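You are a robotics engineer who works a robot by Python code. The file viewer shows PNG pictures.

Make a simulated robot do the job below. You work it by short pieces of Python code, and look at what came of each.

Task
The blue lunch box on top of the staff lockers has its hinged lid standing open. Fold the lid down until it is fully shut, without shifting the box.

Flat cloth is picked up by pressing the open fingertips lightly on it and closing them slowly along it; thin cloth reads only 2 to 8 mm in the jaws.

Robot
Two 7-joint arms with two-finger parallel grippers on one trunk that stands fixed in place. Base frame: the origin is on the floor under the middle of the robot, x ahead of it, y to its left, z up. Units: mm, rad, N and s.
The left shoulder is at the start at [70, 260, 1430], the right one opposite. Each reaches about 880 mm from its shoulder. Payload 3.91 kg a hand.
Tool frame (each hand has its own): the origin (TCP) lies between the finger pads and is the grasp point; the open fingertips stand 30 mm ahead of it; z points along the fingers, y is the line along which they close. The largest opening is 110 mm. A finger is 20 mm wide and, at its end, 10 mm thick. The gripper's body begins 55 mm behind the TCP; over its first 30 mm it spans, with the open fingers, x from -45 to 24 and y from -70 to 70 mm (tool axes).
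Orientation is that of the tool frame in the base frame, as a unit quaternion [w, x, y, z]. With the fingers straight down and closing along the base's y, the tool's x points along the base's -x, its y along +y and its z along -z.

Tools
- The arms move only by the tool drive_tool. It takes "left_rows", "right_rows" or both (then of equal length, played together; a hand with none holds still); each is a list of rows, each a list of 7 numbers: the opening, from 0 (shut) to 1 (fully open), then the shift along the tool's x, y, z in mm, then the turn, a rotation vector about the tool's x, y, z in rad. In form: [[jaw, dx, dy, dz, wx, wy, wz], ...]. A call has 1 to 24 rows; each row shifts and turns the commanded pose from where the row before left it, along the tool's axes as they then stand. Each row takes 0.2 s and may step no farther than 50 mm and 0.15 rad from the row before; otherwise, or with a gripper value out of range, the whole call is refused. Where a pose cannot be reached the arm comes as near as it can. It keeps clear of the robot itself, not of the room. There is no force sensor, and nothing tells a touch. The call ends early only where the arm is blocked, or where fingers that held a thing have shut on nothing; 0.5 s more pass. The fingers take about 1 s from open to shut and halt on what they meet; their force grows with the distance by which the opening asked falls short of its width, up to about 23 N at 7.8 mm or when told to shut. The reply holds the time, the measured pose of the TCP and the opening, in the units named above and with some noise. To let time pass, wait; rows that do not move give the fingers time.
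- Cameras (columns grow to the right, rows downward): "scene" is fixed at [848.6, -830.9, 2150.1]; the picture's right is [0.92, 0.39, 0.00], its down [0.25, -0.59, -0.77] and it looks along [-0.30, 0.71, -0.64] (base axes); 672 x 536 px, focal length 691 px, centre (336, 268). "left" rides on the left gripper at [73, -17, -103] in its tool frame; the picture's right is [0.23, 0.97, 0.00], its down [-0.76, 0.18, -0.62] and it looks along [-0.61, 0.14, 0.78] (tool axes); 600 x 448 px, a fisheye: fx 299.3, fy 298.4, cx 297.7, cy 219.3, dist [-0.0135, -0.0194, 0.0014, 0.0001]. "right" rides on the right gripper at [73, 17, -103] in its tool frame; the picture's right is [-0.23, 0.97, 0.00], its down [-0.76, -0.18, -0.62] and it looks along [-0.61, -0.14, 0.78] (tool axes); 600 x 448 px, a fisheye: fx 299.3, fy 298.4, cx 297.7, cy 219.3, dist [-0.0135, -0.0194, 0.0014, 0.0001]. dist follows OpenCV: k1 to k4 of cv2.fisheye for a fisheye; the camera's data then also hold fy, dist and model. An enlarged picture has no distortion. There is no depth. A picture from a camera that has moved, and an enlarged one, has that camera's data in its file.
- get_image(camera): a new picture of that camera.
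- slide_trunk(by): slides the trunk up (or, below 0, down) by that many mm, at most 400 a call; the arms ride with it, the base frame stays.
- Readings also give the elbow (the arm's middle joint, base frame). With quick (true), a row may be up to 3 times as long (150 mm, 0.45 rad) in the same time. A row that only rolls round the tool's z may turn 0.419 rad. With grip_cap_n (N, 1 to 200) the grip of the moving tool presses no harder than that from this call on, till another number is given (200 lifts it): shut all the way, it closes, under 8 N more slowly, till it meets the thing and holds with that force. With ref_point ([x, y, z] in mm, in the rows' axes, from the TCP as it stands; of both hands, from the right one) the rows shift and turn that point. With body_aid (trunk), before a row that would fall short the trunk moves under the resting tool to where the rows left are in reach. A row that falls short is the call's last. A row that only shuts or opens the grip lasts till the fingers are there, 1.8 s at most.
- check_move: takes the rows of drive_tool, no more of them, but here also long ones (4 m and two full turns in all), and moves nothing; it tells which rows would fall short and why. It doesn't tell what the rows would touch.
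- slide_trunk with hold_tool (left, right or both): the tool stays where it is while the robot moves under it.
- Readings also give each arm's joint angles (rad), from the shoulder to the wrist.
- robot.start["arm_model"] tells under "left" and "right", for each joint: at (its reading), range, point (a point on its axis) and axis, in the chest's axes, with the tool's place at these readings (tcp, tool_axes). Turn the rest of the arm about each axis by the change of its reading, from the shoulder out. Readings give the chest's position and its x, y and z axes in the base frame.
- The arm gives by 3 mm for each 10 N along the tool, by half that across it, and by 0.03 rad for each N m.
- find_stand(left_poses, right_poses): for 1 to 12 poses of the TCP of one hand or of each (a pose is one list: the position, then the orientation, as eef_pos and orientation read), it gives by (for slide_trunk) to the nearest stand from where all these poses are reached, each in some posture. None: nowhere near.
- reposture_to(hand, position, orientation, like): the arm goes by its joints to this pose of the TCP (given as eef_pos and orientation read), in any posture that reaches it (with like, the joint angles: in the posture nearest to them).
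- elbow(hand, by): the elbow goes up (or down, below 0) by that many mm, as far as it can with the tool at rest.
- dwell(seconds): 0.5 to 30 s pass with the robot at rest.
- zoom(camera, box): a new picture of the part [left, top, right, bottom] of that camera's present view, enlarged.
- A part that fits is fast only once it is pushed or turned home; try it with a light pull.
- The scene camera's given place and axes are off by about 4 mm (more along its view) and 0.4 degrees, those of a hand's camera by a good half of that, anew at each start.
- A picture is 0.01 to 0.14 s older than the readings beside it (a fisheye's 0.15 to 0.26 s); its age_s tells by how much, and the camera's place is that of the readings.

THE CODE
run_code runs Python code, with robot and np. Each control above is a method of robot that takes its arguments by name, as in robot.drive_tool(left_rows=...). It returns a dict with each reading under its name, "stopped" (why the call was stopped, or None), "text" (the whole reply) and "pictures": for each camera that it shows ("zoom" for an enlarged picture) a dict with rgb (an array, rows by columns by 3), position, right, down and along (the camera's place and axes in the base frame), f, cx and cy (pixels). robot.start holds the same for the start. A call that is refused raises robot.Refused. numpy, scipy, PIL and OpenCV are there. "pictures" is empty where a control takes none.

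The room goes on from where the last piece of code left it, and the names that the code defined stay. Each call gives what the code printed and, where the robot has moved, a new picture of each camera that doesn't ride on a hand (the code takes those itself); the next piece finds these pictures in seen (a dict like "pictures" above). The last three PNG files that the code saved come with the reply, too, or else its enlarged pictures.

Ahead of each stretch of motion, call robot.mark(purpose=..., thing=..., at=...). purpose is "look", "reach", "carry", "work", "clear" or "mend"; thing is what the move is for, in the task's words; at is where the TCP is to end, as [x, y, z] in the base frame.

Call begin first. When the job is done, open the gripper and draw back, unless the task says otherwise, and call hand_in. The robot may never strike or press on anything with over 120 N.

Request:
begin()

```text
The code runs in /workdir/runs/start0.
time: 0.0
left_eef_pos: [315.8, -5.2, 1751.9]
left_orientation: [0.0, 0.0, 1.0, 0.0]
left_grip_width: 109.9
left_joint angles: [2.899, -0.031, -2.135, 1.014, 0.454, 2.011, -1.731]
left_elbow: [178.0, 223.6, 1792.8]
right_eef_pos: [385.3, -388.9, 1752.6]
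right_orientation: [0.001, 0.0, 1.0, -0.001]
right_grip_width: 110.0
right_joint angles: [2.939, -0.119, 2.519, 1.082, -0.52, 2.011, 2.065]
right_elbow: [168.8, -234.1, 1793.8]
trunk travel left (down, up): [-940.0, 0.0]
chest position: [-0.8, 0.3, 1430.7]
chest axes: [[1.0, 0.0, -0.0001], [0.0, 1.0, 0.0001], [0.0001, -0.0001, 1.0]]
at 0 s; pictures: scene
```

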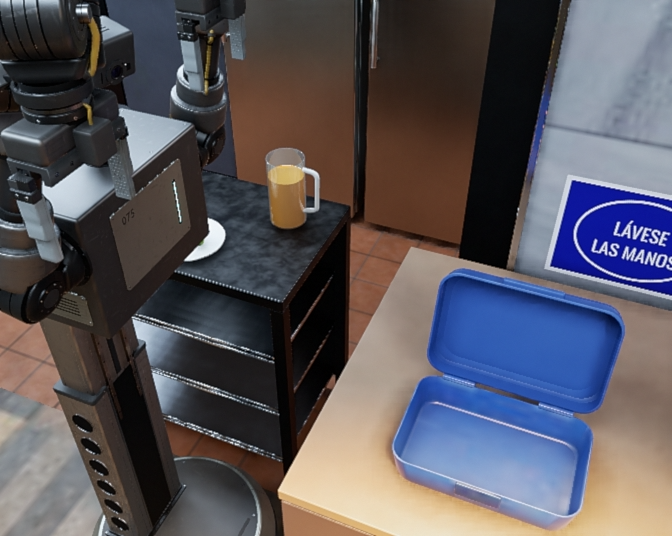

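```python
from PIL import Image
print(robot.start.keys())
print(robot.start['arm_model'])
P={}
for c in ['scene','left','right']:
    r=robot.get_image(camera=c)
    p=r['pictures'][c]; P[c]=p
    print(c,{k:v for k,v in p.items() if k!='rgb'})
Image.fromarray(P['left']['rgb']).save('l.png');Image.fromarray(P['right']['rgb']).save('r.png')
z=robot.zoom(camera='scene',box=[370,250,650,536])['pictures']['zoom']
print({k:v for k,v in z.items() if k!='rgb'},z['rgb'].shape)
Image.fromarray(z['rgb']).save('z.png')
```

```text
dict_keys(['stopped', 'text', 'time', 'left_eef_pos', 'left_orientation', 'left_grip_width', 'left_joint angles', 'left_elbow', 'right_eef_pos', 'right_orientation', 'right_grip_width', 'right_joint angles', 'right_elbow', 'trunk travel left (down, up)', 'chest position', 'chest axes', 'pictures', 'arm_model'])
{'left': {'at': [2.89864, -0.03142, -2.13419, 1.01334, 0.45291, 2.00992, -1.73067], 'range': [[-1.15192, 2.96706], [-0.40143, 2.56563], [-2.56563, 2.56563], [0.03491, 2.51327], [-1.46608, 1.46608], [-2.00713, 2.00713], [-3.00197, 3.00197]], 'point': [[69.8, 187.9, 0.1], [69.8, 260.3, 0.1], [97.1, 256.7, 110.2], [176.6, 222.2, 362.4], [304.9, 65.0, 479.3], [316.0, -4.2, 512.3], [316.0, -4.3, 457.3]], 'axis': [[0.0, -1.0, 0.0001], [-0.9707, 0.0, 0.2404], [-0.2403, 0.0313, -0.9702], [0.8247, 0.5337, -0.187], [0.067, -0.4206, -0.9048], [0.9873, 0.1589, -0.0007], [0.0006, 0.0009, 1.0]], 'slides': [False, False, False, False, False, False, False], 'tcp': [315.9, -4.4, 322.3], 'tool_axes': [[-1.0, 0.0004, 0.0006], [0.0004, 1.0, -0.0009], [-0.0006, -0.0009, -1.0]]}, 'right': {'at': [2.93879, -0.11938, 2.51938, 1.0828, -0.52011, 2.00992, 2.06438], 'range': [[-1.15192, 2.96706], [-0.40143, 2.56563], [-2.56563, 2.56563], [0.03491, 2.51327], [-1.46608, 1.46608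], [-2.00713, 2.00713], [-3.00197, 3.00197]], 'point': [[69.8, -187.7, 0.1], [69.8, -260.0, 0.1], [92.5, -246.5, 110.5], [170.6, -232.9, 365.1], [352.1, -326.9, 479.4], [385.3, -388.6, 512.6], [385.4, -388.7, 457.6]], 'axis': [[0.0, -1.0, 0.0001], [0.9795, 0.0, -0.2014], [0.1999, 0.1191, 0.9725], [0.5514, 0.8068, -0.2122], [-0.2031, 0.3765, 0.9039], [0.8806, 0.4739, 0.0005], [0.0018, -0.0024, -1.0]], 'slides': [False, False, False, False, False, False, False], 'tcp': [385.6, -389.0, 322.6], 'tool_axes': [[-1.0, 0.0, -0.0018], [0.0, 1.0, -0.0024], [0.0018, -0.0024, -1.0]]}}
scene {'position': array([ 848.6, -830.9, 2150.1]), 'right': array([0.9221, 0.3868, 0.    ]), 'down': array([ 0.2467, -0.588 , -0.7703]), 'along': array([-0.298 ,  0.7103, -0.6377]), 'f': 690.7, 'cx': 336.0, 'cy': 268.0, 'age_s': 0.089}
left {'position': array([ 245.7,  -22.5, 1855. ]), 'right': array([-2.268e-01,  9.739e-01, -4.000e-04]), 'down': array([0.7622, 0.1778, 0.6224]), 'along': array([ 0.6063,  0.1409, -0.7827]), 'f': 299.3, 'cx': 297.7, 'cy': 219.3, 'fy': 298.4, 'dist': array([-0.0135, -0.0194,  0.0014,  0.0001]), 'model': 'fisheye', 'age_s': 0.202}
right {'position': array([ 313.6, -372. , 1853.3]), 'right': array([ 0.2275,  0.9738, -0.0011]), 'down': array([ 0.7607, -0.177 ,  0.6244]), 'along': array([ 0.6078, -0.1429, -0.7811]), 'f': 299.3, 'cx': 297.7, 'cy': 219.3, 'fy': 298.4, 'dist': array([-0.0135, -0.0194,  0.0014,  0.0001]), 'model': 'fisheye', 'age_s': 0.211}
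{'position': array([ 848.6, -830.9, 2150.1]), 'right': array([0.9221, 0.3868, 0.    ]), 'down': array([ 0.2467, -0.588 , -0.7703]), 'along': array([-0.298 ,  0.7103, -0.6377]), 'f': 1294.5, 'cx': 42.3, 'cy': 33.7, 'age_s': 0.089} (536, 672, 3)
at 0 s; pictures: l.png, r.png, z.png
```

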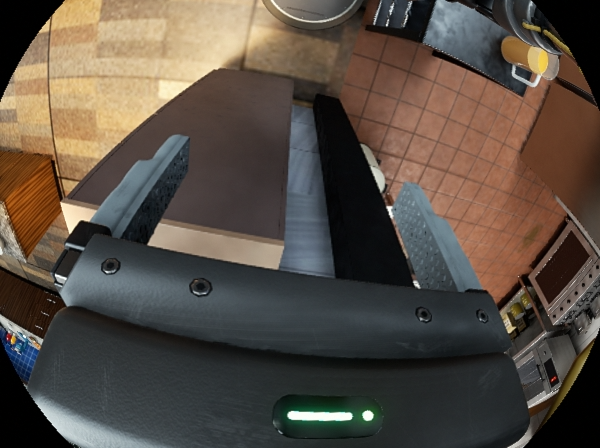

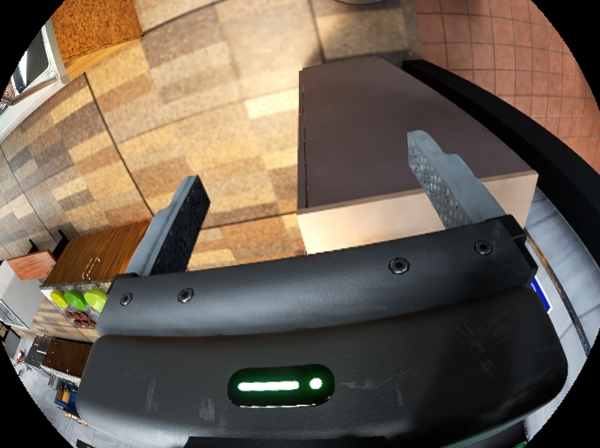

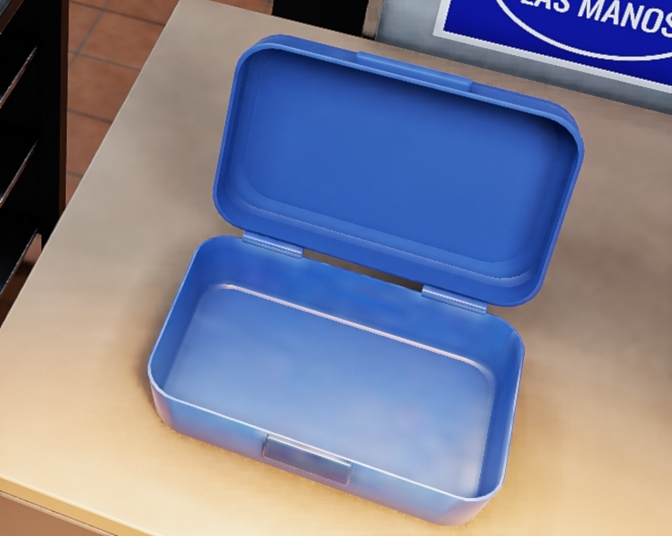

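```python
import cv2
from scipy.spatial.transform import Rotation as Rot
def ray(p,u,v):
    if p.get('model')=='fisheye':
        K=np.array([[p['f'],0,p['cx']],[0,p['fy'],p['cy']],[0,0,1]])
        x,y=cv2.fisheye.undistortPoints(np.array([[[u,v]]],float),K,np.array(p['dist'],float))[0,0]
    else:
        x=(u-p['cx'])/p['f'];y=(v-p['cy'])/p.get('fy',p['f'])
    d=p['right']*x+p['down']*y+p['along']
    return np.array(p['position'],float),d/np.linalg.norm(d)
def tri(rs):
    A=np.zeros((3,3));b=np.zeros(3)
    for o,d in rs:
        M=np.eye(3)-np.outer(d,d);A+=M;b+=M@o
    X=np.linalg.solve(A,b)
    return X,[round(float(np.linalg.norm(np.cross(X-o,d))),1) for o,d in rs]
def onz(p,u,v,z):
    o,d=ray(p,u,v);return o+d*(z-o[2])/d[2]
def proj(p,X):
    X=np.atleast_2d(X)-p['position']
    c=np.stack([X@p['right'],X@p['down'],X@p['along']],1)
    if p.get('model')=='fisheye':
        r=np.hypot(c[:,0],c[:,1]);th=np.arctan2(r,c[:,2]);k=p['dist']
        td=th*(1+k[0]*th**2+k[1]*th**4+k[2]*th**6+k[3]*th**8)
        return np.stack([p['cx']+p['f']*td*c[:,0]/r,p['cy']+p['fy']*td*c[:,1]/r],1)
    return np.stack([p['cx']+p['f']*c[:,0]/c[:,2],p['cy']+p.get('fy',p['f'])*c[:,1]/c[:,2]],1)
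print(tri([ray(P['scene'],278,491),ray(P['right'],298,212),ray(P['left'],61,202)]))
print(tri([ray(P['scene'],412,249),ray(P['right'],538,173),ray(P['left'],284,244)]))
Z={}
for n,c,b in [('a','scene',[415,255,535,385]),('b','scene',[520,280,650,440]),('c','scene',[380,400,600,536])]:
    Z[n]=robot.zoom(camera=c,box=b)['pictures']['zoom'];Image.fromarray(Z[n]['rgb']).save(n+'.png')
```

```text
(array([ 615.97218862, -444.67138237, 1453.89513699]), [2.6, 6.2, 6.4])
(array([ 618.01415061,   39.24862066, 1454.08001003]), [1.4, 2.1, 1.1])
at 0 s; pictures: a.png, b.png, c.png
```

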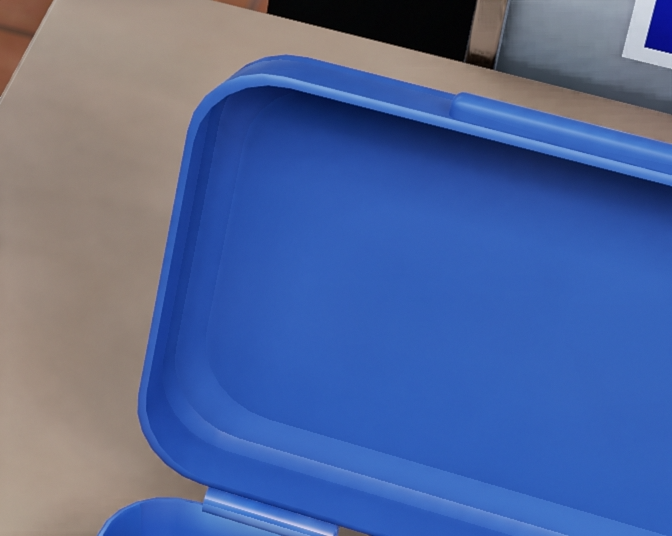

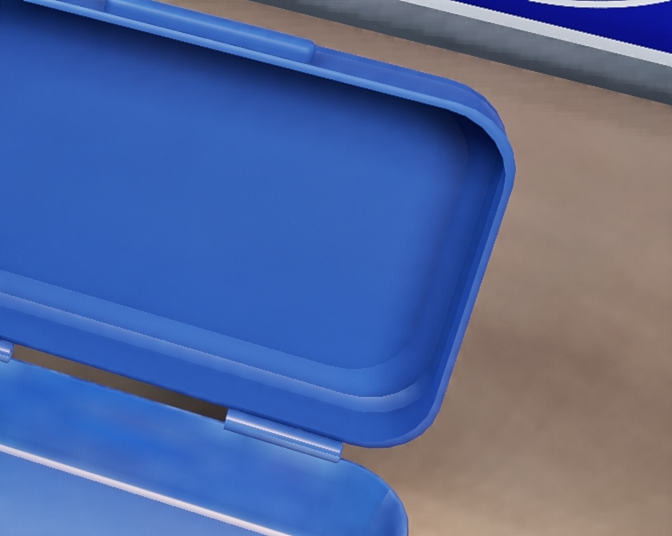

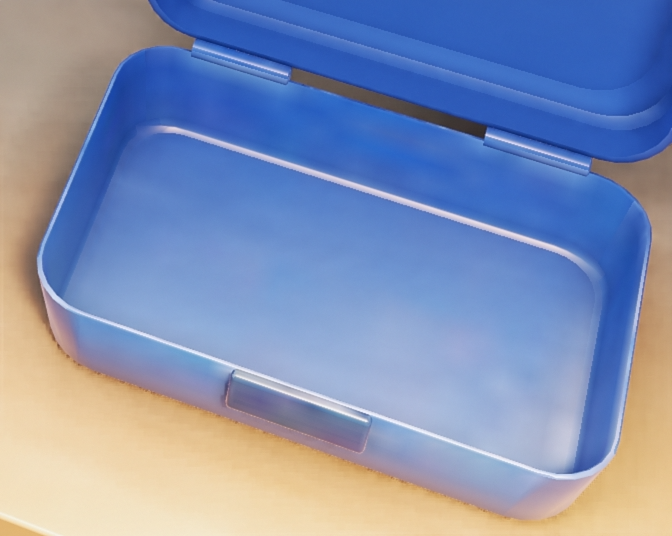

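```python
from scipy.optimize import least_squares
from PIL import ImageDraw
Z['z']=z
def rr(L,W,r,n=14,m=30):
    pts=[]
    cs=[(L/2-r,W/2-r,0),(-L/2+r,W/2-r,90),(-L/2+r,-W/2+r,180),(L/2-r,-W/2+r,270)]
    for x,y,a in cs:
        for t in np.radians(np.linspace(a,a+90,n)): pts.append([x+r*np.cos(t),y+r*np.sin(t)])
    pts.append(pts[0]);return np.array(pts)
def model(q,z0=1454):
    cx,cy,yaw,L,W,H,r,ang,T,ho,hz=q
    R=Rot.from_euler('z',yaw).as_matrix();c=np.array([cx,cy,z0])
    o=rr(L,W,r)
    w=lambda X:X@R.T+c
    f=lambda o,z:np.c_[o,np.full(len(o),z)]
    h=np.array([0,W/2+ho,H+hz]);Rl=Rot.from_euler('x',-ang).as_matrix()
    lid=lambda X:w((X-h)@Rl.T+h)
    return dict(rim=w(f(o,H)),bot=w(f(rr(L-3,W-3,r-1),1)),lrim=lid(f(o,H)),ltop=lid(f(rr(L-2,W-2,r-1),H+T)),hinge=w(np.array([h+[-L/2,0,0],h+[L/2,0,0]])))
def dist(poly,pt):
    a=poly[:-1];b=poly[1:];d=b-a
    t=np.clip(((pt-a)*d).sum(1)/((d*d).sum(1)+1e-9),0,1)
    return np.min(np.linalg.norm(a+t[:,None]*d-pt,axis=1))
obs=[('c','rim',[(38,262),(45,235),(80,155),(115,72),(135,51),(160,46),(340,96),(440,123),(620,186),(645,210),(652,240),(637,340),(617,450),(600,470),(570,480),(500,461),(400,427),(200,359),(100,324),(60,305),(43,285)]),
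('c','bot',[(58,346),(80,366),(130,384),(200,408),(400,477),(480,505),(530,520),(560,515)]),
('a','lrim',[(138,410),(160,280),(187,130),(200,100),(230,78),(270,74),(350,95),(440,117),(150,450),(185,480)]),
('b','lrim',[(100,14),(300,62),(450,99),(490,120),(515,165),(480,290),(440,410),(420,438),(380,447),(100,370),(200,399)]),
('a','ltop',[(262,60),(300,55),(350,66),(430,87)]),
('b','ltop',[(350,53),(440,75),(475,88)]),
('c','hinge',[(194,49),(290,75),(487,137),(589,165)])]
def res(q):
    M=model(q);out=[]
    for n,k,pts in obs:
        pl=proj(Z[n],M[k])
        out+=[dist(pl,np.array(p,float)) for p in pts]
    return np.array(out)
print(onz(Z['c'],194,49,1514),onz(Z['c'],589,165,1514),onz(Z['c'],300,392,1514))
q0=[820,-270,0.1,220,125,60,20,1.9,20,3,0]
s=least_squares(res,q0,x_scale=[10,10,.1,10,10,10,5,.1,5,2,2],loss='soft_l1')
q=s.x;print(np.round(q,3),np.round(res(q),1))
M=model(q);print(M['hinge'])
def overlay(p,M,fn,sc=2):
    im=Image.fromarray(p['rgb']);im=im.resize((im.width*sc,im.height*sc),Image.LANCZOS);d=ImageDraw.Draw(im)
    for k,X in M.items():
        d.line([tuple((a+0.5)*sc) for a in proj(p,X)],fill=(255,0,0),width=1)
    im.save(fn)
overlay(Z['z'],M,'o.png')
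```

```text
[ 751.59977759 -262.42982143 1514.        ] [ 904.56782193 -260.65227846 1514.        ] [ 827.53471661 -397.75983135 1514.        ]
[ 8.27616e+02 -3.08962e+02  4.00000e-03  2.13852e+02  1.40640e+02
  3.24330e+01  2.51770e+01  1.84100e+00  2.02710e+01  3.08400e+00
 -5.85000e-01] [0.5 0.1 1.2 0.9 1.7 0.5 0.8 2.1 1.8 0.4 0.4 0.1 1.5 0.8 0.6 0.7 0.3 0.5
 0.1 0.2 0.2 4.4 1.3 1.7 1.2 0.1 0.  1.6 6.6 0.8 0.5 0.6 2.5 3.1 1.2 1.2
 0.5 1.3 0.5 2.2 0.2 1.  0.1 1.  2.  1.3 3.1 1.  0.4 1.2 5.7 0.1 1.5 0.5
 0.3 0.1 1.  2.3 0.3 2.6 0.2]
[[ 720.38107033 -236.0098851  1485.84774374]
 [ 934.23142934 -235.1070707  1485.84774374]]
at 0 s; pictures: o.png
```

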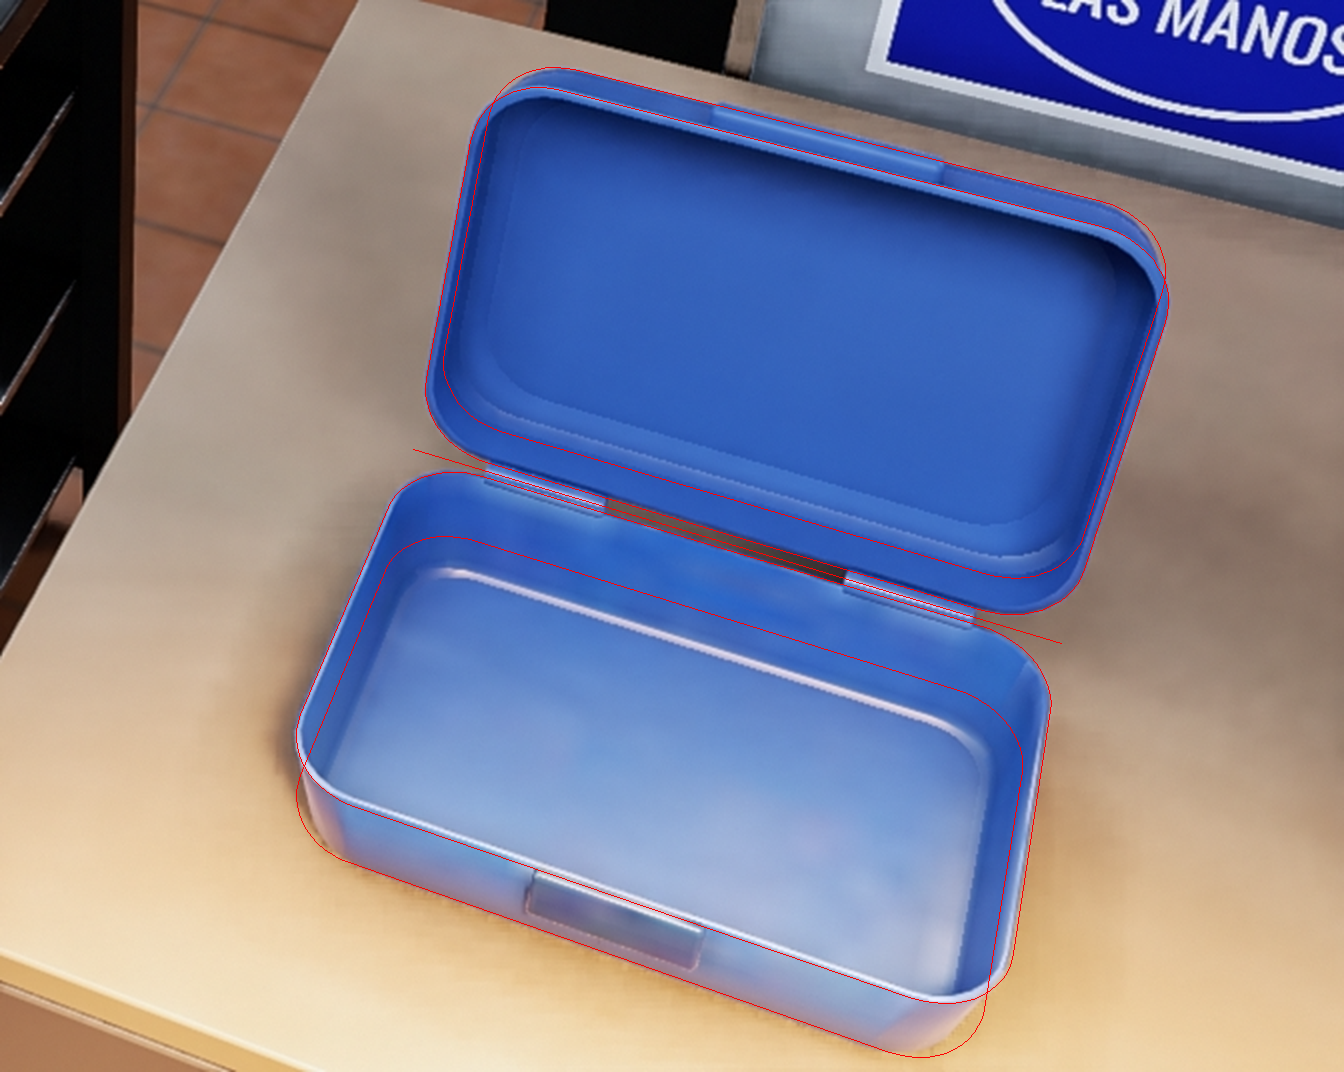

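```python
for n,c,b in [('d','scene',[380,420,480,500]),('e','scene',[510,456,610,536]),('f','scene',[400,350,512,440])]:
    Z[n]=robot.zoom(camera=c,box=b)['pictures']['zoom'];Image.fromarray(Z[n]['rgb']).save(n+'.png')
```

```text
at 0 s; pictures: d.png, e.png, f.png
```

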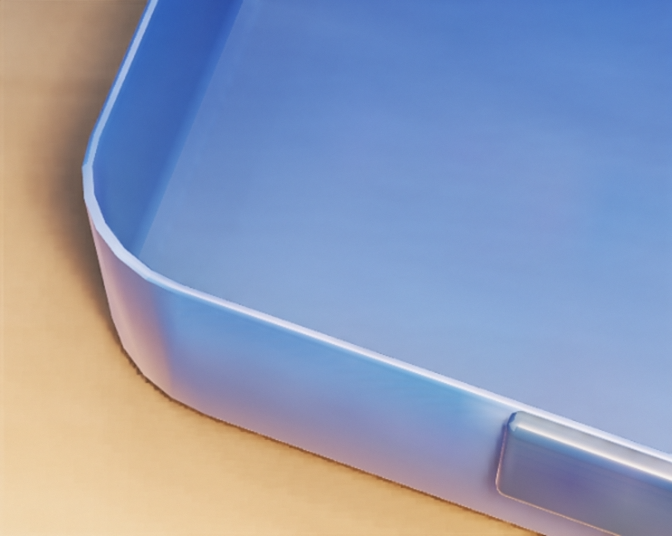

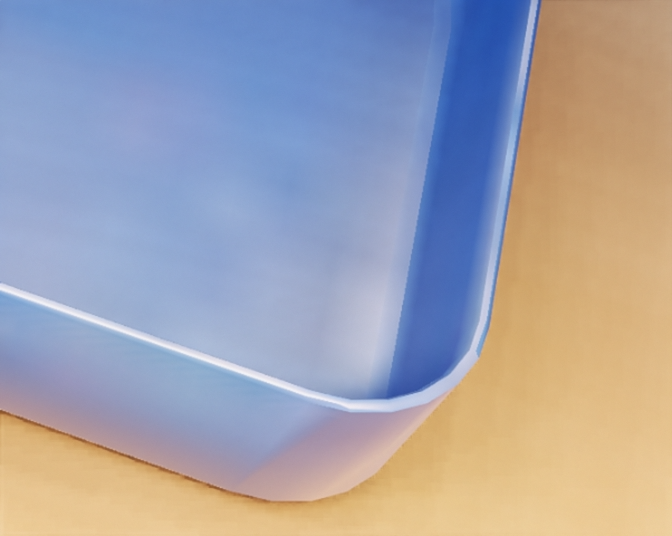

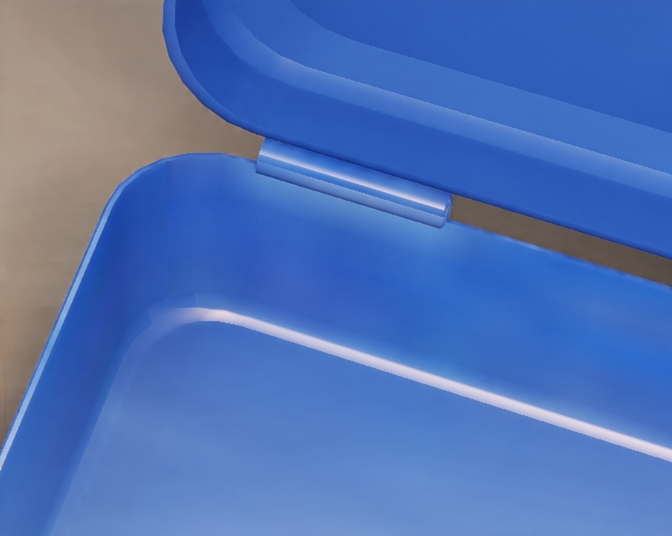

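```python
def model(q,z0=1454):
    cx,cy,yaw,L,W,H,r,ang,T,ho,hz,ins,rb,fi=q
    R=Rot.from_euler('z',yaw).as_matrix();c=np.array([cx,cy,z0])
    o=rr(L,W,r)
    w=lambda X:X@R.T+c
    f=lambda o,z:np.c_[o,np.full(len(o),z)]
    h=np.array([0,W/2+ho,H+hz]);Rl=Rot.from_euler('x',-ang).as_matrix()
    lid=lambda X:w((X-h)@Rl.T+h)
    return dict(rim=w(f(o,H)),bot=w(f(rr(L-2*ins,W-2*ins,rb),2)),floor=w(f(rr(L-2*ins-2*fi,W-2*ins-2*fi,rb-fi),4)),lrim=lid(f(o,H)),ltop=lid(f(rr(L-2,W-2,r-1),H+T)),hinge=w(np.array([h+[-L/2,0,0],h+[L/2,0,0]])))
obs2=[o for o in obs if o[1]!='bot']+[('d','bot',[(125,350),(145,378),(172,399),(300,448),(420,492),(520,528)]),
('e','bot',[(5,412),(100,447),(220,489),(270,501),(310,501),(350,490),(376,474)]),
('d','rim',[(83,168),(87,205),(110,247),(148,279),(300,333),(450,390),(120,68)]),
('e','rim',[(5,293),(160,351),(330,407),(380,412),(420,405),(462,380),(488,325),(515,160),(538,10)]),
('f','floor',[(220,314),(400,368),(660,453),(180,316),(135,352),(95,440)]),
('c','floor',[(400,195),(550,246),(585,265),(600,300)]),
('d','floor',[(240,20),(150,235)]),('e','floor',[(438,50),(382,380)])]
obs=obs2
s=least_squares(res,list(q)+[5,20,1],x_scale=[10,10,.1,10,10,10,5,.1,5,2,2,2,5,2],loss='soft_l1')
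q=s.x;np.set_printoptions(suppress=True,linewidth=150);print(np.round(q,3),np.round(res(q),1))
M=model(q);print(M['hinge'],M['lrim'].max(0),M['ltop'].max(0))
overlay(Z['z'],M,'o.png')
```

```text
[ 827.66  -316.184    0.001  210.388  137.712   41.499   23.652    1.851   20.763    3.248    0.158    5.501   23.907    4.58 ] [1.1 0.4 1.2 0.6 1.4 0.4 0.2 3.4 0.7 0.4 0.6 1.5 0.1 0.4 0.6 0.2 0.4 1.8 1.5 0.3 0.  0.6 0.5 1.9 2.6 2.3 0.6 1.2 0.3 1.  0.8 2.  0.8 2.  0.3 0.8 2.3
 1.4 1.7 2.4 0.3 1.4 6.5 0.4 1.2 0.3 0.1 0.7 1.1 3.4 0.5 2.9 0.2 0.1 0.6 0.3 1.3 0.1 0.6 0.4 0.8 0.3 0.8 0.7 0.1 1.5 0.7 0.8 0.9 0.9 3.1 1.6 0.4 1.9
 2.1 0.2 0.2 0.1 0.3 1.1 0.4 1.2 0.5 0.2 3.2 0.2 3.3 0.1 3.9 0.3 0.5 0.3 1.6 3.9 2.3 0.1]
[[ 722.41919091 -244.14862355 1495.6576336 ]
 [ 932.80675147 -244.01211006 1495.6576336 ]] [ 932.80202804 -205.23815611 1631.17544899] [ 931.78908005 -185.55931212 1624.47837672]
at 0 s; pictures: o.png
```

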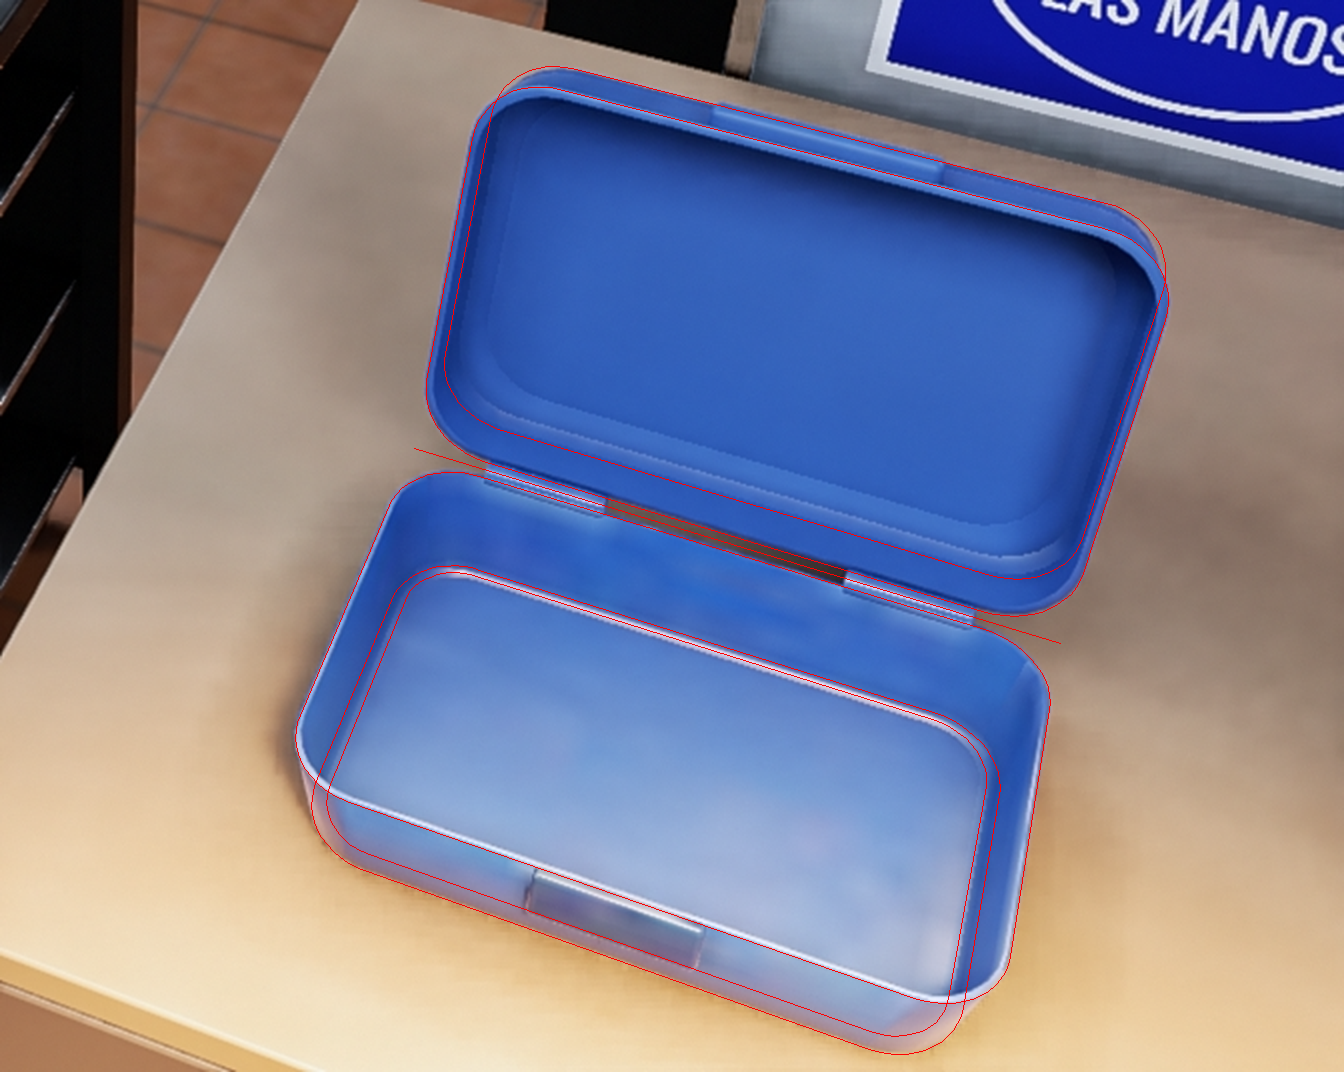

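```python
def Rt(deg):
    t=np.radians(deg);return np.array([[-np.sin(t),0,-np.cos(t)],[0,1,0],[np.cos(t),0,-np.sin(t)]]).T
def q2R(q):return Rot.from_quat([q[1],q[2],q[3],q[0]]).as_matrix()
def R2q(R):
    x,y,z_,w=Rot.from_matrix(R).as_quat();return [w,x,y,z_]
def rows_for(cur,poses,jaws):
    p,R=cur;rows=[]
    if np.isscalar(jaws):jaws=[jaws]*len(poses)
    for (p2,R2),j in zip(poses,jaws):
        rows.append([float(j)]+[float(a) for a in R.T@(p2-p)]+[float(a) for a in Rot.from_matrix(R.T@R2).as_rotvec()]);p,R=p2,R2
    return rows
def bez(C,t):
    C=[np.array(c,float) for c in C]
    while len(C)>1:C=[a*(1-t)+b*t for a,b in zip(C[:-1],C[1:])]
    return C[0]
ease=lambda t:0.5*t+0.5*(3*t*t-2*t**3)
cur=(np.array(robot.start['right_eef_pos'],float),q2R(robot.start['right_orientation']))
TILT=40;RW=Rt(TILT)
n=13
A=[(bez([cur[0],[450,-290,1745],[520,-195,1710],[630,-168,1672]],ease(i/n)),Rt(90+(TILT-90)*ease(i/n))) for i in range(1,n+1)]
rowsA=rows_for(cur,A,[max(0,1-i/9) for i in range(1,n+1)])
print(np.round(rowsA,2))
rest=[(np.array(t,float)-30*RW[:,2],RW) for t in [(795,-155,1605),(795,-215,1615),(795,-280,1620),(795,-330,1580),(795,-355,1522)]]
print(robot.check_move(right_rows=rows_for(cur,A+rest,0))['text'])
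```

```text
[[  0.89  -9.14  13.88   1.24  -0.    -0.04   0.  ]
 [  0.78 -12.11  18.18   2.67   0.    -0.05   0.  ]
 [  0.67 -14.53  21.45   4.75   0.    -0.06   0.  ]
 [  0.56 -16.33  23.58   7.38   0.    -0.07   0.  ]
 [  0.44 -17.48  24.51  10.37   0.    -0.08   0.  ]
 [  0.33 -17.95  24.2   13.47   0.    -0.08   0.  ]
 [  0.22 -17.74  22.74  16.4    0.    -0.08   0.  ]
 [  0.11 -16.89  20.3   18.85   0.    -0.08   0.  ]
 [  0.   -15.47  17.16  20.55   0.    -0.08   0.  ]
 [  0.   -13.59  13.64  21.21   0.    -0.07   0.  ]
 [  0.   -11.35  10.12  20.59   0.    -0.06   0.  ]
 [  0.    -8.89   6.9   18.5    0.    -0.05   0.  ]
 [  0.    -6.31   4.24  14.83   0.    -0.04   0.  ]]
right hand would fall short: row 3, 4, 5, 6, 7, 8, 9, 10, 11, 12, 13, 14, 15, 16, 17, 18 (row 3: joint 3, 6 at its end (1 is at the shoulder); short by 28.0 mm and 0.07 rad; another posture of the arm reaches the last pose; with body_aid the robot looks for a place from which the rows are in reach)
at 0 s; pictures: scene
```

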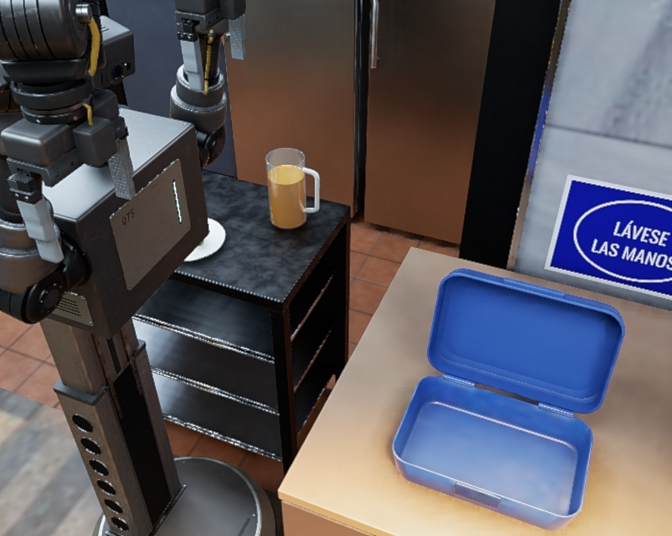

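```python
AM=robot.start['arm_model'];CH=np.array(robot.start['chest position'])
def fk(h,j,full=False):
    m=AM[h];R=np.eye(3);t=np.zeros(3);pts=[]
    for i in range(7):
        a=np.array(m['axis'][i]);a=a/np.linalg.norm(a);p=np.array(m['point'][i])
        pts.append(R@p+t+CH)
        Ri=cv2.Rodrigues(a*(j[i]-m['at'][i]))[0]
        t=R@(p-Ri@p)+t;R=R@Ri
    out=(R@np.array(m['tcp'])+t+CH,R@np.array(m['tool_axes']).T)
    return out+(np.array(pts),) if full else out
def ik(h,p,R,j0,w=1.0):
    lo,hi=np.array(AM[h]['range']).T
    j0=np.clip(j0,lo+1e-4,hi-1e-4)
    def f(j):
        a,b=fk(h,j);return np.r_[a-p,300*Rot.from_matrix(b@R.T).as_rotvec(),w*(j-j0)]
    s=least_squares(f,j0,bounds=(lo,hi),max_nfev=60);return s.x,np.linalg.norm(s.fun[:6])
rng=np.random.default_rng(0)
for h in ['right','left']:
    lo,hi=np.array(AM[h]['range']).T
    for nm,(p,R) in [('look',A[-1]),('behind',rest[0]),('end',rest[-1])]:
        print(h,nm)
        S=[]
        for k in range(16):
            j,e=ik(h,p,R,np.array(AM[h]['at']) if k==0 else rng.uniform(lo,hi))
            if e<2:S.append(np.r_[j,fk(h,j,True)[2][3],k])
        for s_ in sorted(S,key=lambda s:s[2]):print(np.round(s_,2))
```

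```text
right look
[   2.8     0.12   -2.45    1.37   -0.8     0.5     2.86  216.98 -287.32 1779.31    1.  ]
[   2.49    0.26   -1.72    1.18   -1.47    0.09    2.49  298.47 -327.19 1725.6     5.  ]
right behind
[   2.35   -0.06   -2.44    0.63   -0.9     0.59    2.52  352.33 -215.29 1679.54    4.  ]
[   2.33   -0.07   -2.38    0.58   -0.96    0.57    2.45  356.35 -212.53 1674.36   10.  ]
[   1.72   -0.16   -0.21    0.81    0.51   -1.68   -0.26  433.22 -194.29 1515.55    3.  ]
[   1.83   -0.06   -0.04    0.61   -0.92   -1.57    0.99  426.25 -236.68 1557.13    7.  ]
[   2.17   -0.09    2.43    0.03    1.12    0.83   -1.85  395.36 -245.81 1624.22    1.  ]
right end
[   2.34    0.44   -2.32    1.04   -0.82    0.28    2.32  337.54 -400.09 1659.48   13.  ]
[   2.1     0.5    -1.61    0.86   -1.22   -0.09    1.92  368.9  -414.15 1604.93    1.  ]
[   2.02    0.49   -1.34    0.8    -1.31   -0.27    1.8   379.69 -412.05 1586.92   12.  ]
[   1.86    0.43   -0.75    0.69   -1.44   -0.73    1.55  400.49 -399.93 1551.48    8.  ]
[   1.85    0.43   -0.73    0.69   -1.44   -0.75    1.55  400.98 -399.55 1550.58   10.  ]
[   1.47    0.1     0.01    1.11    0.49   -1.74   -0.55  446.54 -298.95 1424.57   15.  ]
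left look
left behind
left end
at 0 s; pictures: none, as the robot has not moved
```

```python
def Ro(tilt,yaw=0,roll=0):
    return Rot.from_euler('z',yaw,degrees=True).as_matrix()@Rt(tilt)@Rot.from_euler('z',roll,degrees=True).as_matrix()
lo,hi=np.array(AM['right']['range']).T
J0=np.array(AM['right']['at'])
def ikm(p,R,j0,m=0.06):
    l=lo+m;h=hi-m;j0=np.clip(j0,l+1e-4,h-1e-4)
    def f(j):
        a,b=fk('right',j);return np.r_[a-p,300*Rot.from_matrix(b@R.T).as_rotvec(),1.0*(j-j0)]
    s=least_squares(f,j0,bounds=(l,h),max_nfev=50);return s.x,np.linalg.norm(s.fun[:6])
for tilt in [30,40]:
  for yaw in [0,10,20]:
    for x in [795,820]:
        R=Ro(tilt,yaw);o=[]
        for t in [(x-130,-160,1650),(x,-160,1608),(x,-355,1522)]:
            j,e=ikm(np.array(t)-30*R[:,2],R,np.array([2.4,-.3,2.45,.8,.5,1,-2.4]))
            o.append((np.round(j,2).tolist(),round(e,1)))
        print(tilt,yaw,x,*o)
```

```text
30 0 795 ([2.75, -0.34, 2.51, 1.26, 0.88, 0.39, -2.53], np.float64(62.5)) ([2.44, -0.34, 2.51, 0.94, 0.65, 0.38, -2.43], np.float64(17.2)) ([2.41, -0.12, 2.46, 1.28, 0.64, 0.03, -2.85], np.float64(0.0))
30 0 820 ([2.7, -0.34, 2.51, 1.17, 0.85, 0.41, -2.49], np.float64(52.5)) ([2.4, -0.34, 2.51, 0.87, 0.6, 0.38, -2.41], np.float64(2.5)) ([2.35, -0.09, 2.47, 1.14, 0.62, 0.08, -2.8], np.float64(0.0))
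30 10 795 ([2.78, -0.34, 2.51, 1.39, 0.94, 0.24, -2.71], np.float64(35.5)) ([2.47, -0.32, 2.51, 1.04, 0.74, 0.22, -2.57], np.float64(0.0)) ([2.38, -0.03, 2.41, 1.19, 0.84, 0.02, -2.94], np.float64(0.0))
30 10 820 ([2.73, -0.34, 2.51, 1.31, 0.91, 0.24, -2.66], np.float64(26.8)) ([2.39, -0.27, 2.51, 0.86, 0.74, 0.29, -2.52], np.float64(0.0)) ([2.34, 0.03, 2.51, 1.05, 0.77, 0.11, -2.93], np.float64(0.0))
30 20 795 ([2.79, -0.34, 2.51, 1.46, 1.01, 0.14, -2.84], np.float64(5.4)) ([2.44, -0.23, 2.51, 0.95, 0.89, 0.18, -2.67], np.float64(0.0)) ([2.29, 0.06, 2.31, 0.99, 1.08, -0.01, -2.94], np.float64(0.0))
30 20 820 ([2.73, -0.33, 2.51, 1.37, 0.98, 0.14, -2.8], np.float64(0.0)) ([2.34, -0.17, 2.51, 0.74, 0.89, 0.26, -2.58], np.float64(0.0)) ([2.26, 0.14, 2.48, 0.84, 0.98, 0.14, -2.94], np.float64(0.0))
40 0 795 ([2.71, -0.34, 2.51, 1.09, 0.97, 0.6, -2.37], np.float64(32.5)) ([2.38, -0.27, 2.51, 0.68, 0.8, 0.63, -2.28], np.float64(0.0)) ([2.38, -0.06, 2.48, 1.07, 0.7, 0.33, -2.77], np.float64(0.0))
40 0 820 ([2.66, -0.34, 2.51, 1.04, 0.93, 0.6, -2.35], np.float64(21.3)) ([2.24, -0.16, 2.51, 0.32, 0.87, 0.77, -2.14], np.float64(6.1)) ([2.31, -0.01, 2.51, 0.89, 0.7, 0.41, -2.71], np.float64(0.0))
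40 10 795 ([2.75, -0.34, 2.51, 1.23, 1.0, 0.46, -2.56], np.float64(12.6)) ([2.36, -0.19, 2.51, 0.62, 0.93, 0.56, -2.35], np.float64(0.0)) ([2.36, 0.04, 2.51, 0.97, 0.84, 0.35, -2.87], np.float64(0.0))
40 10 820 ([2.7, -0.34, 2.51, 1.16, 0.97, 0.45, -2.53], np.float64(2.4)) ([2.24, -0.11, 2.51, 0.32, 0.97, 0.65, -2.23], np.float64(9.9)) ([2.26, 0.09, 2.51, 0.74, 0.87, 0.42, -2.76], np.float64(0.0))
40 20 795 ([2.74, -0.3, 2.51, 1.25, 1.08, 0.39, -2.7], np.float64(0.0)) ([2.26, -0.06, 2.51, 0.34, 1.13, 0.55, -2.31], np.float64(2.8)) ([2.28, 0.15, 2.51, 0.75, 1.03, 0.4, -2.87], np.float64(0.0))
40 20 820 ([2.67, -0.27, 2.51, 1.12, 1.08, 0.41, -2.64], np.float64(0.0)) ([2.23, -0.06, 2.51, 0.32, 1.07, 0.54, -2.33], np.float64(18.6)) ([2.12, 0.24, 2.51, 0.33, 1.13, 0.47, -2.63], np.float64(4.9))
at 0 s; pictures: none, as the robot has not moved
```

```python
from scipy.spatial.transform import Slerp
def slerp(Ra,Rb,t):return Ra@Rot.from_rotvec(t*Rot.from_matrix(Ra.T@Rb).as_rotvec()).as_matrix()
RW=Ro(38,8)
tcp=lambda t,R=None:(np.array(t,float)-30*(RW if R is None else R)[:,2],RW if R is None else R)
n=13
pl=tcp((672,-228,1668))[0];print(pl)
A=[(bez([cur[0],[520,-335,1740],pl],ease(i/n)),slerp(cur[1],RW,ease(i/n))) for i in range(1,n+1)]
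rowsA=rows_for(cur,A,[max(0,1-i/9) for i in range(1,n+1)])
rest=[tcp(t) for t in [(715,-190,1655),(760,-165,1635),(795,-158,1608),(795,-215,1615),(795,-280,1620),(795,-330,1580),(795,-355,1522)]]
print(robot.check_move(right_rows=rows_for(cur,A+rest,0))['text'])
j=J0.copy()
for p,R in A+rest:
    j,e=ikm(p,R,j,0.0);print(np.round(p),np.round(j,2),round(e,1),np.round(fk('right',j,True)[2][3]))
```

```text
[ 648.58974339 -231.29009701 1686.46984426]
right hand would fall short: row 4, 5, 6, 7, 8, 9, 10, 11, 12, 13, 14, 15, 16, 17, 18, 19, 20 (row 4: joint 3, 6 at its end (1 is at the shoulder); short by 25.0 mm and 0.07 rad; another posture of the arm reaches the last pose; with body_aid the robot looks for a place from which the rows are in reach)
[ 398. -384. 1751.] [ 2.93 -0.11  2.57  1.07 -0.6   1.99  2.03] 0.0 [ 174. -234. 1795.]
[ 415. -377. 1749.] [ 2.89 -0.12  2.57  1.02 -0.78  2.    1.87] 0.0 [ 189. -230. 1790.]
[ 434. -368. 1747.] [ 2.84 -0.13  2.57  0.97 -0.98  2.01  1.7 ] 2.7 [ 207. -226. 1783.]
[ 457. -357. 1743.] [ 2.79 -0.14  2.57  0.93 -1.18  2.01  1.53] 12.9 [ 224. -223. 1775.]
[ 481. -344. 1738.] [ 2.73 -0.15  2.57  0.86 -1.35  2.01  1.41] 26.9 [ 242. -220. 1766.]
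[ 506. -330. 1733.] [ 2.67 -0.16  2.57  0.76 -1.47  2.01  1.35] 42.5 [ 263. -218. 1755.]
[ 531. -315. 1726.] [ 2.59 -0.16  2.57  0.61 -1.47  2.01  1.42] 58.6 [ 287. -218. 1739.]
[ 556. -299. 1719.] [ 2.5  -0.15  2.57  0.42 -1.47  2.01  1.51] 71.8 [ 316. -219. 1717.]
[ 580. -283. 1712.] [ 2.38 -0.14  2.57  0.19 -1.47  2.01  1.62] 79.0 [ 347. -223. 1686.]
[ 601. -268. 1705.] [ 2.3  -0.14  2.57  0.03 -1.47  2.01  1.71] 80.1 [ 366. -223. 1664.]
[ 621. -253. 1698.] [ 2.3  -0.17  2.57  0.03 -1.47  2.01  1.73] 87.7 [ 367. -212. 1661.]
[ 637. -241. 1691.] [ 2.29 -0.19  2.57  0.03 -1.47  2.01  1.75] 99.7 [ 368. -204. 1658.]
[ 649. -231. 1686.] [ 2.28 -0.21  2.57  0.03 -1.47  2.01  1.77] 111.1 [ 369. -197. 1655.]
[ 692. -193. 1673.] [ 2.24 -0.27  2.57  0.03 -1.47  2.01  1.83] 125.1 [ 374. -176. 1641.]
[ 737. -168. 1653.] [ 2.2  -0.3   2.57  0.03 -1.47  2.01  1.87] 150.1 [ 380. -164. 1626.]
[ 772. -161. 1626.] [ 2.16 -0.31  2.57  0.03 -1.47  2.01  1.87] 174.0 [ 388. -161. 1612.]
[ 772. -218. 1633.] [ 2.16 -0.23  2.57  0.03 -1.47  2.01  1.79] 172.5 [ 392. -192. 1618.]
[ 772. -283. 1638.] [ 2.17 -0.13  2.57  0.03 -1.47  2.01  1.69] 173.8 [ 395. -227. 1623.]
[ 772. -333. 1598.] [ 2.13 -0.06  2.57  0.03 -1.47  2.01  1.62] 181.4 [ 404. -254. 1610.]
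[ 772. -358. 1540.] [ 2.07 -0.02  2.57  0.03 -1.47  2.01  1.58] 194.7 [ 414. -268. 1589.]
at 0 s; pictures: scene
```

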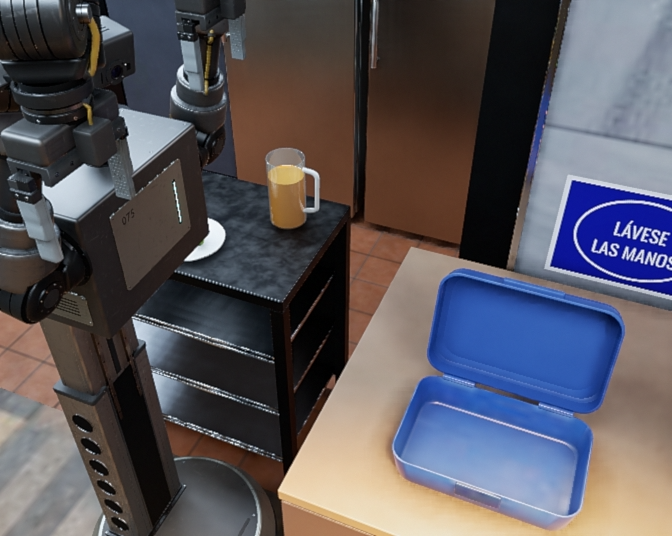

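```python
RW=Ro(38,8,-90)
pl=tcp((672,-228,1668))[0]
JL,e=ikm(pl,RW,np.array([2.6,-.2,2.4,1.1,.9,.4,2.1]),0.1);print(JL,e)
n=14;A=[]
for i in range(1,n+1):
    t=ease(i/n);j=J0+(JL-J0)*t;p,R=fk('right',j)
    ps=cur[0]+(pl-cur[0])*t
    j2,e=ikm(ps,R,j,0.0)
    print(np.round(p),np.round(ps),np.round(R[:,2],2),np.round(j2,2),round(e,1))
    A.append((ps,Rot.from_matrix(R).as_matrix()))
A[-1]=(pl,RW)
rowsA=rows_for(cur,A,[max(0,1-i/9) for i in range(1,n+1)])
print(np.round([[np.linalg.norm(r[1:4]),np.linalg.norm(r[4:])] for r in rowsA],2).T)
rest=[tcp(t) for t in [(715,-190,1655),(760,-165,1635),(795,-158,1608),(795,-215,1615),(795,-280,1620),(795,-330,1580),(795,-355,1522)]]
print(robot.check_move(right_rows=rows_for(cur,A+rest,0))['text'])
```

```text
[ 2.74614143 -0.29258524  2.41273073  1.2645882   0.99924418  0.40370398  2.0766432 ] 0.0017661584306616588
[ 393. -398. 1750.] [ 397. -382. 1750.] [-0.   -0.08 -1.  ] [ 2.93 -0.15  2.55  1.1  -0.48  1.95  2.07] 0.0
[ 406. -410. 1747.] [ 411. -373. 1746.] [ 0.01 -0.17 -0.98] [ 2.92 -0.19  2.57  1.11 -0.45  1.87  2.05] 0.0
[ 423. -421. 1745.] [ 429. -363. 1742.] [ 0.03 -0.27 -0.96] [ 2.89 -0.25  2.57  1.12 -0.55  1.8   1.88] 0.0
[ 446. -430. 1743.] [ 449. -351. 1737.] [ 0.09 -0.37 -0.92] [ 2.96 -0.19  2.57  1.18  0.61  1.64  2.87] 7.8
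[ 474. -433. 1742.] [ 471. -338. 1731.] [ 0.16 -0.45 -0.88] [ 2.94 -0.29  2.57  1.22  0.36  1.52  2.54] 0.0
[ 505. -430. 1739.] [ 494. -324. 1725.] [ 0.26 -0.49 -0.83] [ 2.94 -0.35  2.57  1.28  0.31  1.38  2.38] 0.0
[ 538. -418. 1735.] [ 517. -310. 1720.] [ 0.37 -0.5  -0.78] [ 2.94 -0.39  2.57  1.32  0.35  1.22  2.29] 0.0
[ 569. -399. 1729.] [ 540. -296. 1714.] [ 0.48 -0.47 -0.74] [ 2.93 -0.4   2.57  1.35  0.41  1.07  2.22] 3.5
[ 597. -373. 1722.] [ 563. -282. 1708.] [ 0.58 -0.4  -0.71] [ 2.93 -0.4   2.57  1.38  0.48  0.92  2.16] 3.4
[ 618. -342. 1713.] [ 585. -269. 1702.] [ 0.67 -0.3  -0.68] [ 2.91 -0.4   2.54  1.4   0.59  0.78  2.12] 0.0
[ 634. -310. 1705.] [ 605. -257. 1697.] [ 0.73 -0.19 -0.66] [ 2.86 -0.39  2.46  1.38  0.76  0.64  2.12] 0.0
[ 643. -279. 1697.] [ 622. -247. 1693.] [ 0.76 -0.07 -0.64] [ 2.82 -0.36  2.44  1.35  0.85  0.54  2.1 ] 0.0
[ 647. -252. 1691.] [ 637. -238. 1689.] [ 0.78  0.03 -0.63] [ 2.78 -0.33  2.42  1.31  0.94  0.46  2.08] 0.0
[ 649. -231. 1686.] [ 649. -231. 1686.] [ 0.78  0.11 -0.62] [ 2.75 -0.29  2.41  1.26  1.    0.4   2.08] 0.0
[[13.5  17.62 21.05 23.79 25.85 27.23 27.91 27.91 27.23 25.85 23.79 21.05 17.62 13.5 ]
 [ 0.09  0.12  0.14  0.16  0.17  0.18  0.18  0.18  0.18  0.17  0.15  0.13  0.11  0.09]]
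right hand would fall short: row 5, 6, 7, 8, 9, 10, 11, 12, 13, 14, 15, 16, 17, 18, 19, 20, 21 (row 5: the arm would meet the robot's body; short by 26.0 mm and 0.175 rad; another posture of the arm reaches the last pose; with body_aid the robot looks for a place from which the rows are in reach)
at 0 s; pictures: scene
```

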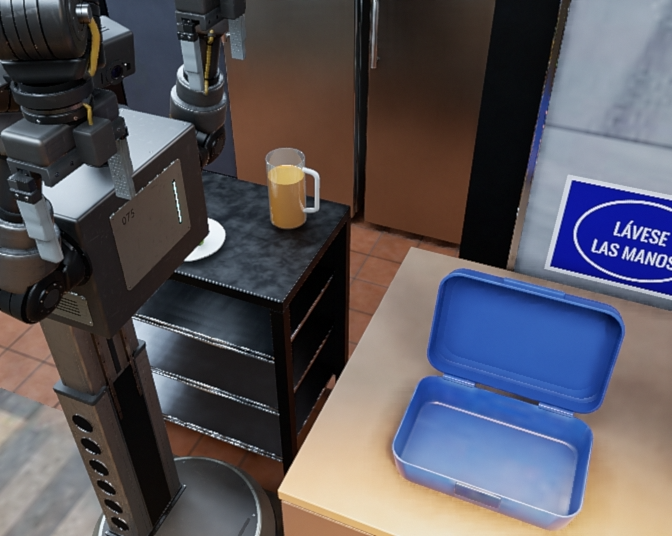

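```python
def plan(pl,RL,j2min=-0.22,n=8):
    l=lo+0.03;h=hi-0.03;l[1]=j2min
    Jl,e=ikm(pl,RL,np.array([2.6,-.1,2.4,1.1,.9,.4,2.1]),0.06)
    X0=np.clip(np.array([J0+(Jl-J0)*i/n for i in range(1,n+1)]),l+1e-3,h-1e-3)
    def f(X):
        X=X.reshape(n,7);out=[];p0,R0=cur;j0=J0
        for j in X:
            p,R=fk('right',j)
            out+=[p-p0,150*cv2.Rodrigues(R0.T@R)[0].ravel(),70*(j-j0)];p0,R0,j0=p,R,j
        out+=[10*(p0-pl),3000*cv2.Rodrigues(R0.T@RL)[0].ravel()]
        return np.concatenate(out)
    s=least_squares(f,X0.ravel(),bounds=(np.tile(l,n),np.tile(h,n)),max_nfev=30,diff_step=1e-4)
    return np.vstack([J0,s.x.reshape(n,7)])
RW=Ro(40,10,-90)
pl=tcp((700,-228,1668))[0]
X=plan(pl,RW)
for j in X:
    p,R=fk('right',j);print(np.round(p),np.round(R[:,2],2),np.round(j,2))
from scipy.interpolate import CubicSpline
cs=CubicSpline(np.linspace(0,1,len(X)),X)
n=17;A=[]
for i in range(1,n+1):
    p,R=fk('right',cs(ease(i/n)));A.append((p,Rot.from_matrix(R).as_matrix()))
A[-1]=(pl,RW)
rowsA=rows_for(cur,A,[max(0,1-i/10) for i in range(1,n+1)])
print(np.round([[np.linalg.norm(r[1:4]),np.linalg.norm(r[4:])] for r in rowsA],3).T)
rest=[tcp(t) for t in [(735,-195,1658),(770,-168,1635),(795,-160,1608),(795,-215,1615),(795,-280,1620),(795,-330,1580),(795,-355,1522)]]
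print(robot.check_move(right_rows=rows_for(cur,A+rest,0))['text'])
```

```text
[ 385. -389. 1753.] [ 0. -0. -1.] [ 2.94 -0.12  2.52  1.08 -0.52  2.01  2.06]
[ 420. -385. 1749.] [-0.02 -0.23 -0.97] [ 2.9  -0.17  2.54  1.08 -0.25  1.86  2.15]
[ 457. -379. 1743.] [ 0.05 -0.39 -0.92] [ 2.89 -0.21  2.54  1.11  0.06  1.69  2.26]
[ 495. -367. 1736.] [ 0.19 -0.44 -0.88] [ 2.88 -0.22  2.54  1.13  0.36  1.5   2.37]
[ 533. -346. 1727.] [ 0.36 -0.39 -0.85] [ 2.87 -0.22  2.54  1.14  0.57  1.31  2.4 ]
[ 570. -320. 1718.] [ 0.5  -0.3  -0.81] [ 2.85 -0.22  2.54  1.15  0.7   1.12  2.36]
[ 606. -291. 1708.] [ 0.62 -0.17 -0.77] [ 2.81 -0.22  2.54  1.15  0.78  0.92  2.28]
[ 642. -262. 1698.] [ 0.7  -0.03 -0.71] [ 2.76 -0.21  2.54  1.13  0.86  0.73  2.18]
[ 677. -232. 1687.] [ 0.75  0.13 -0.64] [ 2.69 -0.19  2.54  1.09  0.94  0.54  2.08]
[[ 9.524 12.425 14.687 17.083 19.563 21.789 23.852 25.751 26.847 27.17  26.851 25.837 24.138 21.948 19.332 16.306 13.334]
 [ 0.083  0.105  0.122  0.133  0.138  0.142  0.146  0.148  0.146  0.142  0.136  0.129  0.121  0.111  0.099  0.084  0.067]]
right hand would fall short: row 9, 10, 11, 12, 13, 14, 15, 16, 17, 18, 19, 20, 21, 22, 23, 24 (row 9: joint 3, 5 at its end (1 is at the shoulder); short by 27.0 mm and 0.157 rad; another posture of the arm reaches the last pose; with body_aid the robot looks for a place from which the rows are in reach)
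at 0 s; pictures: scene
```

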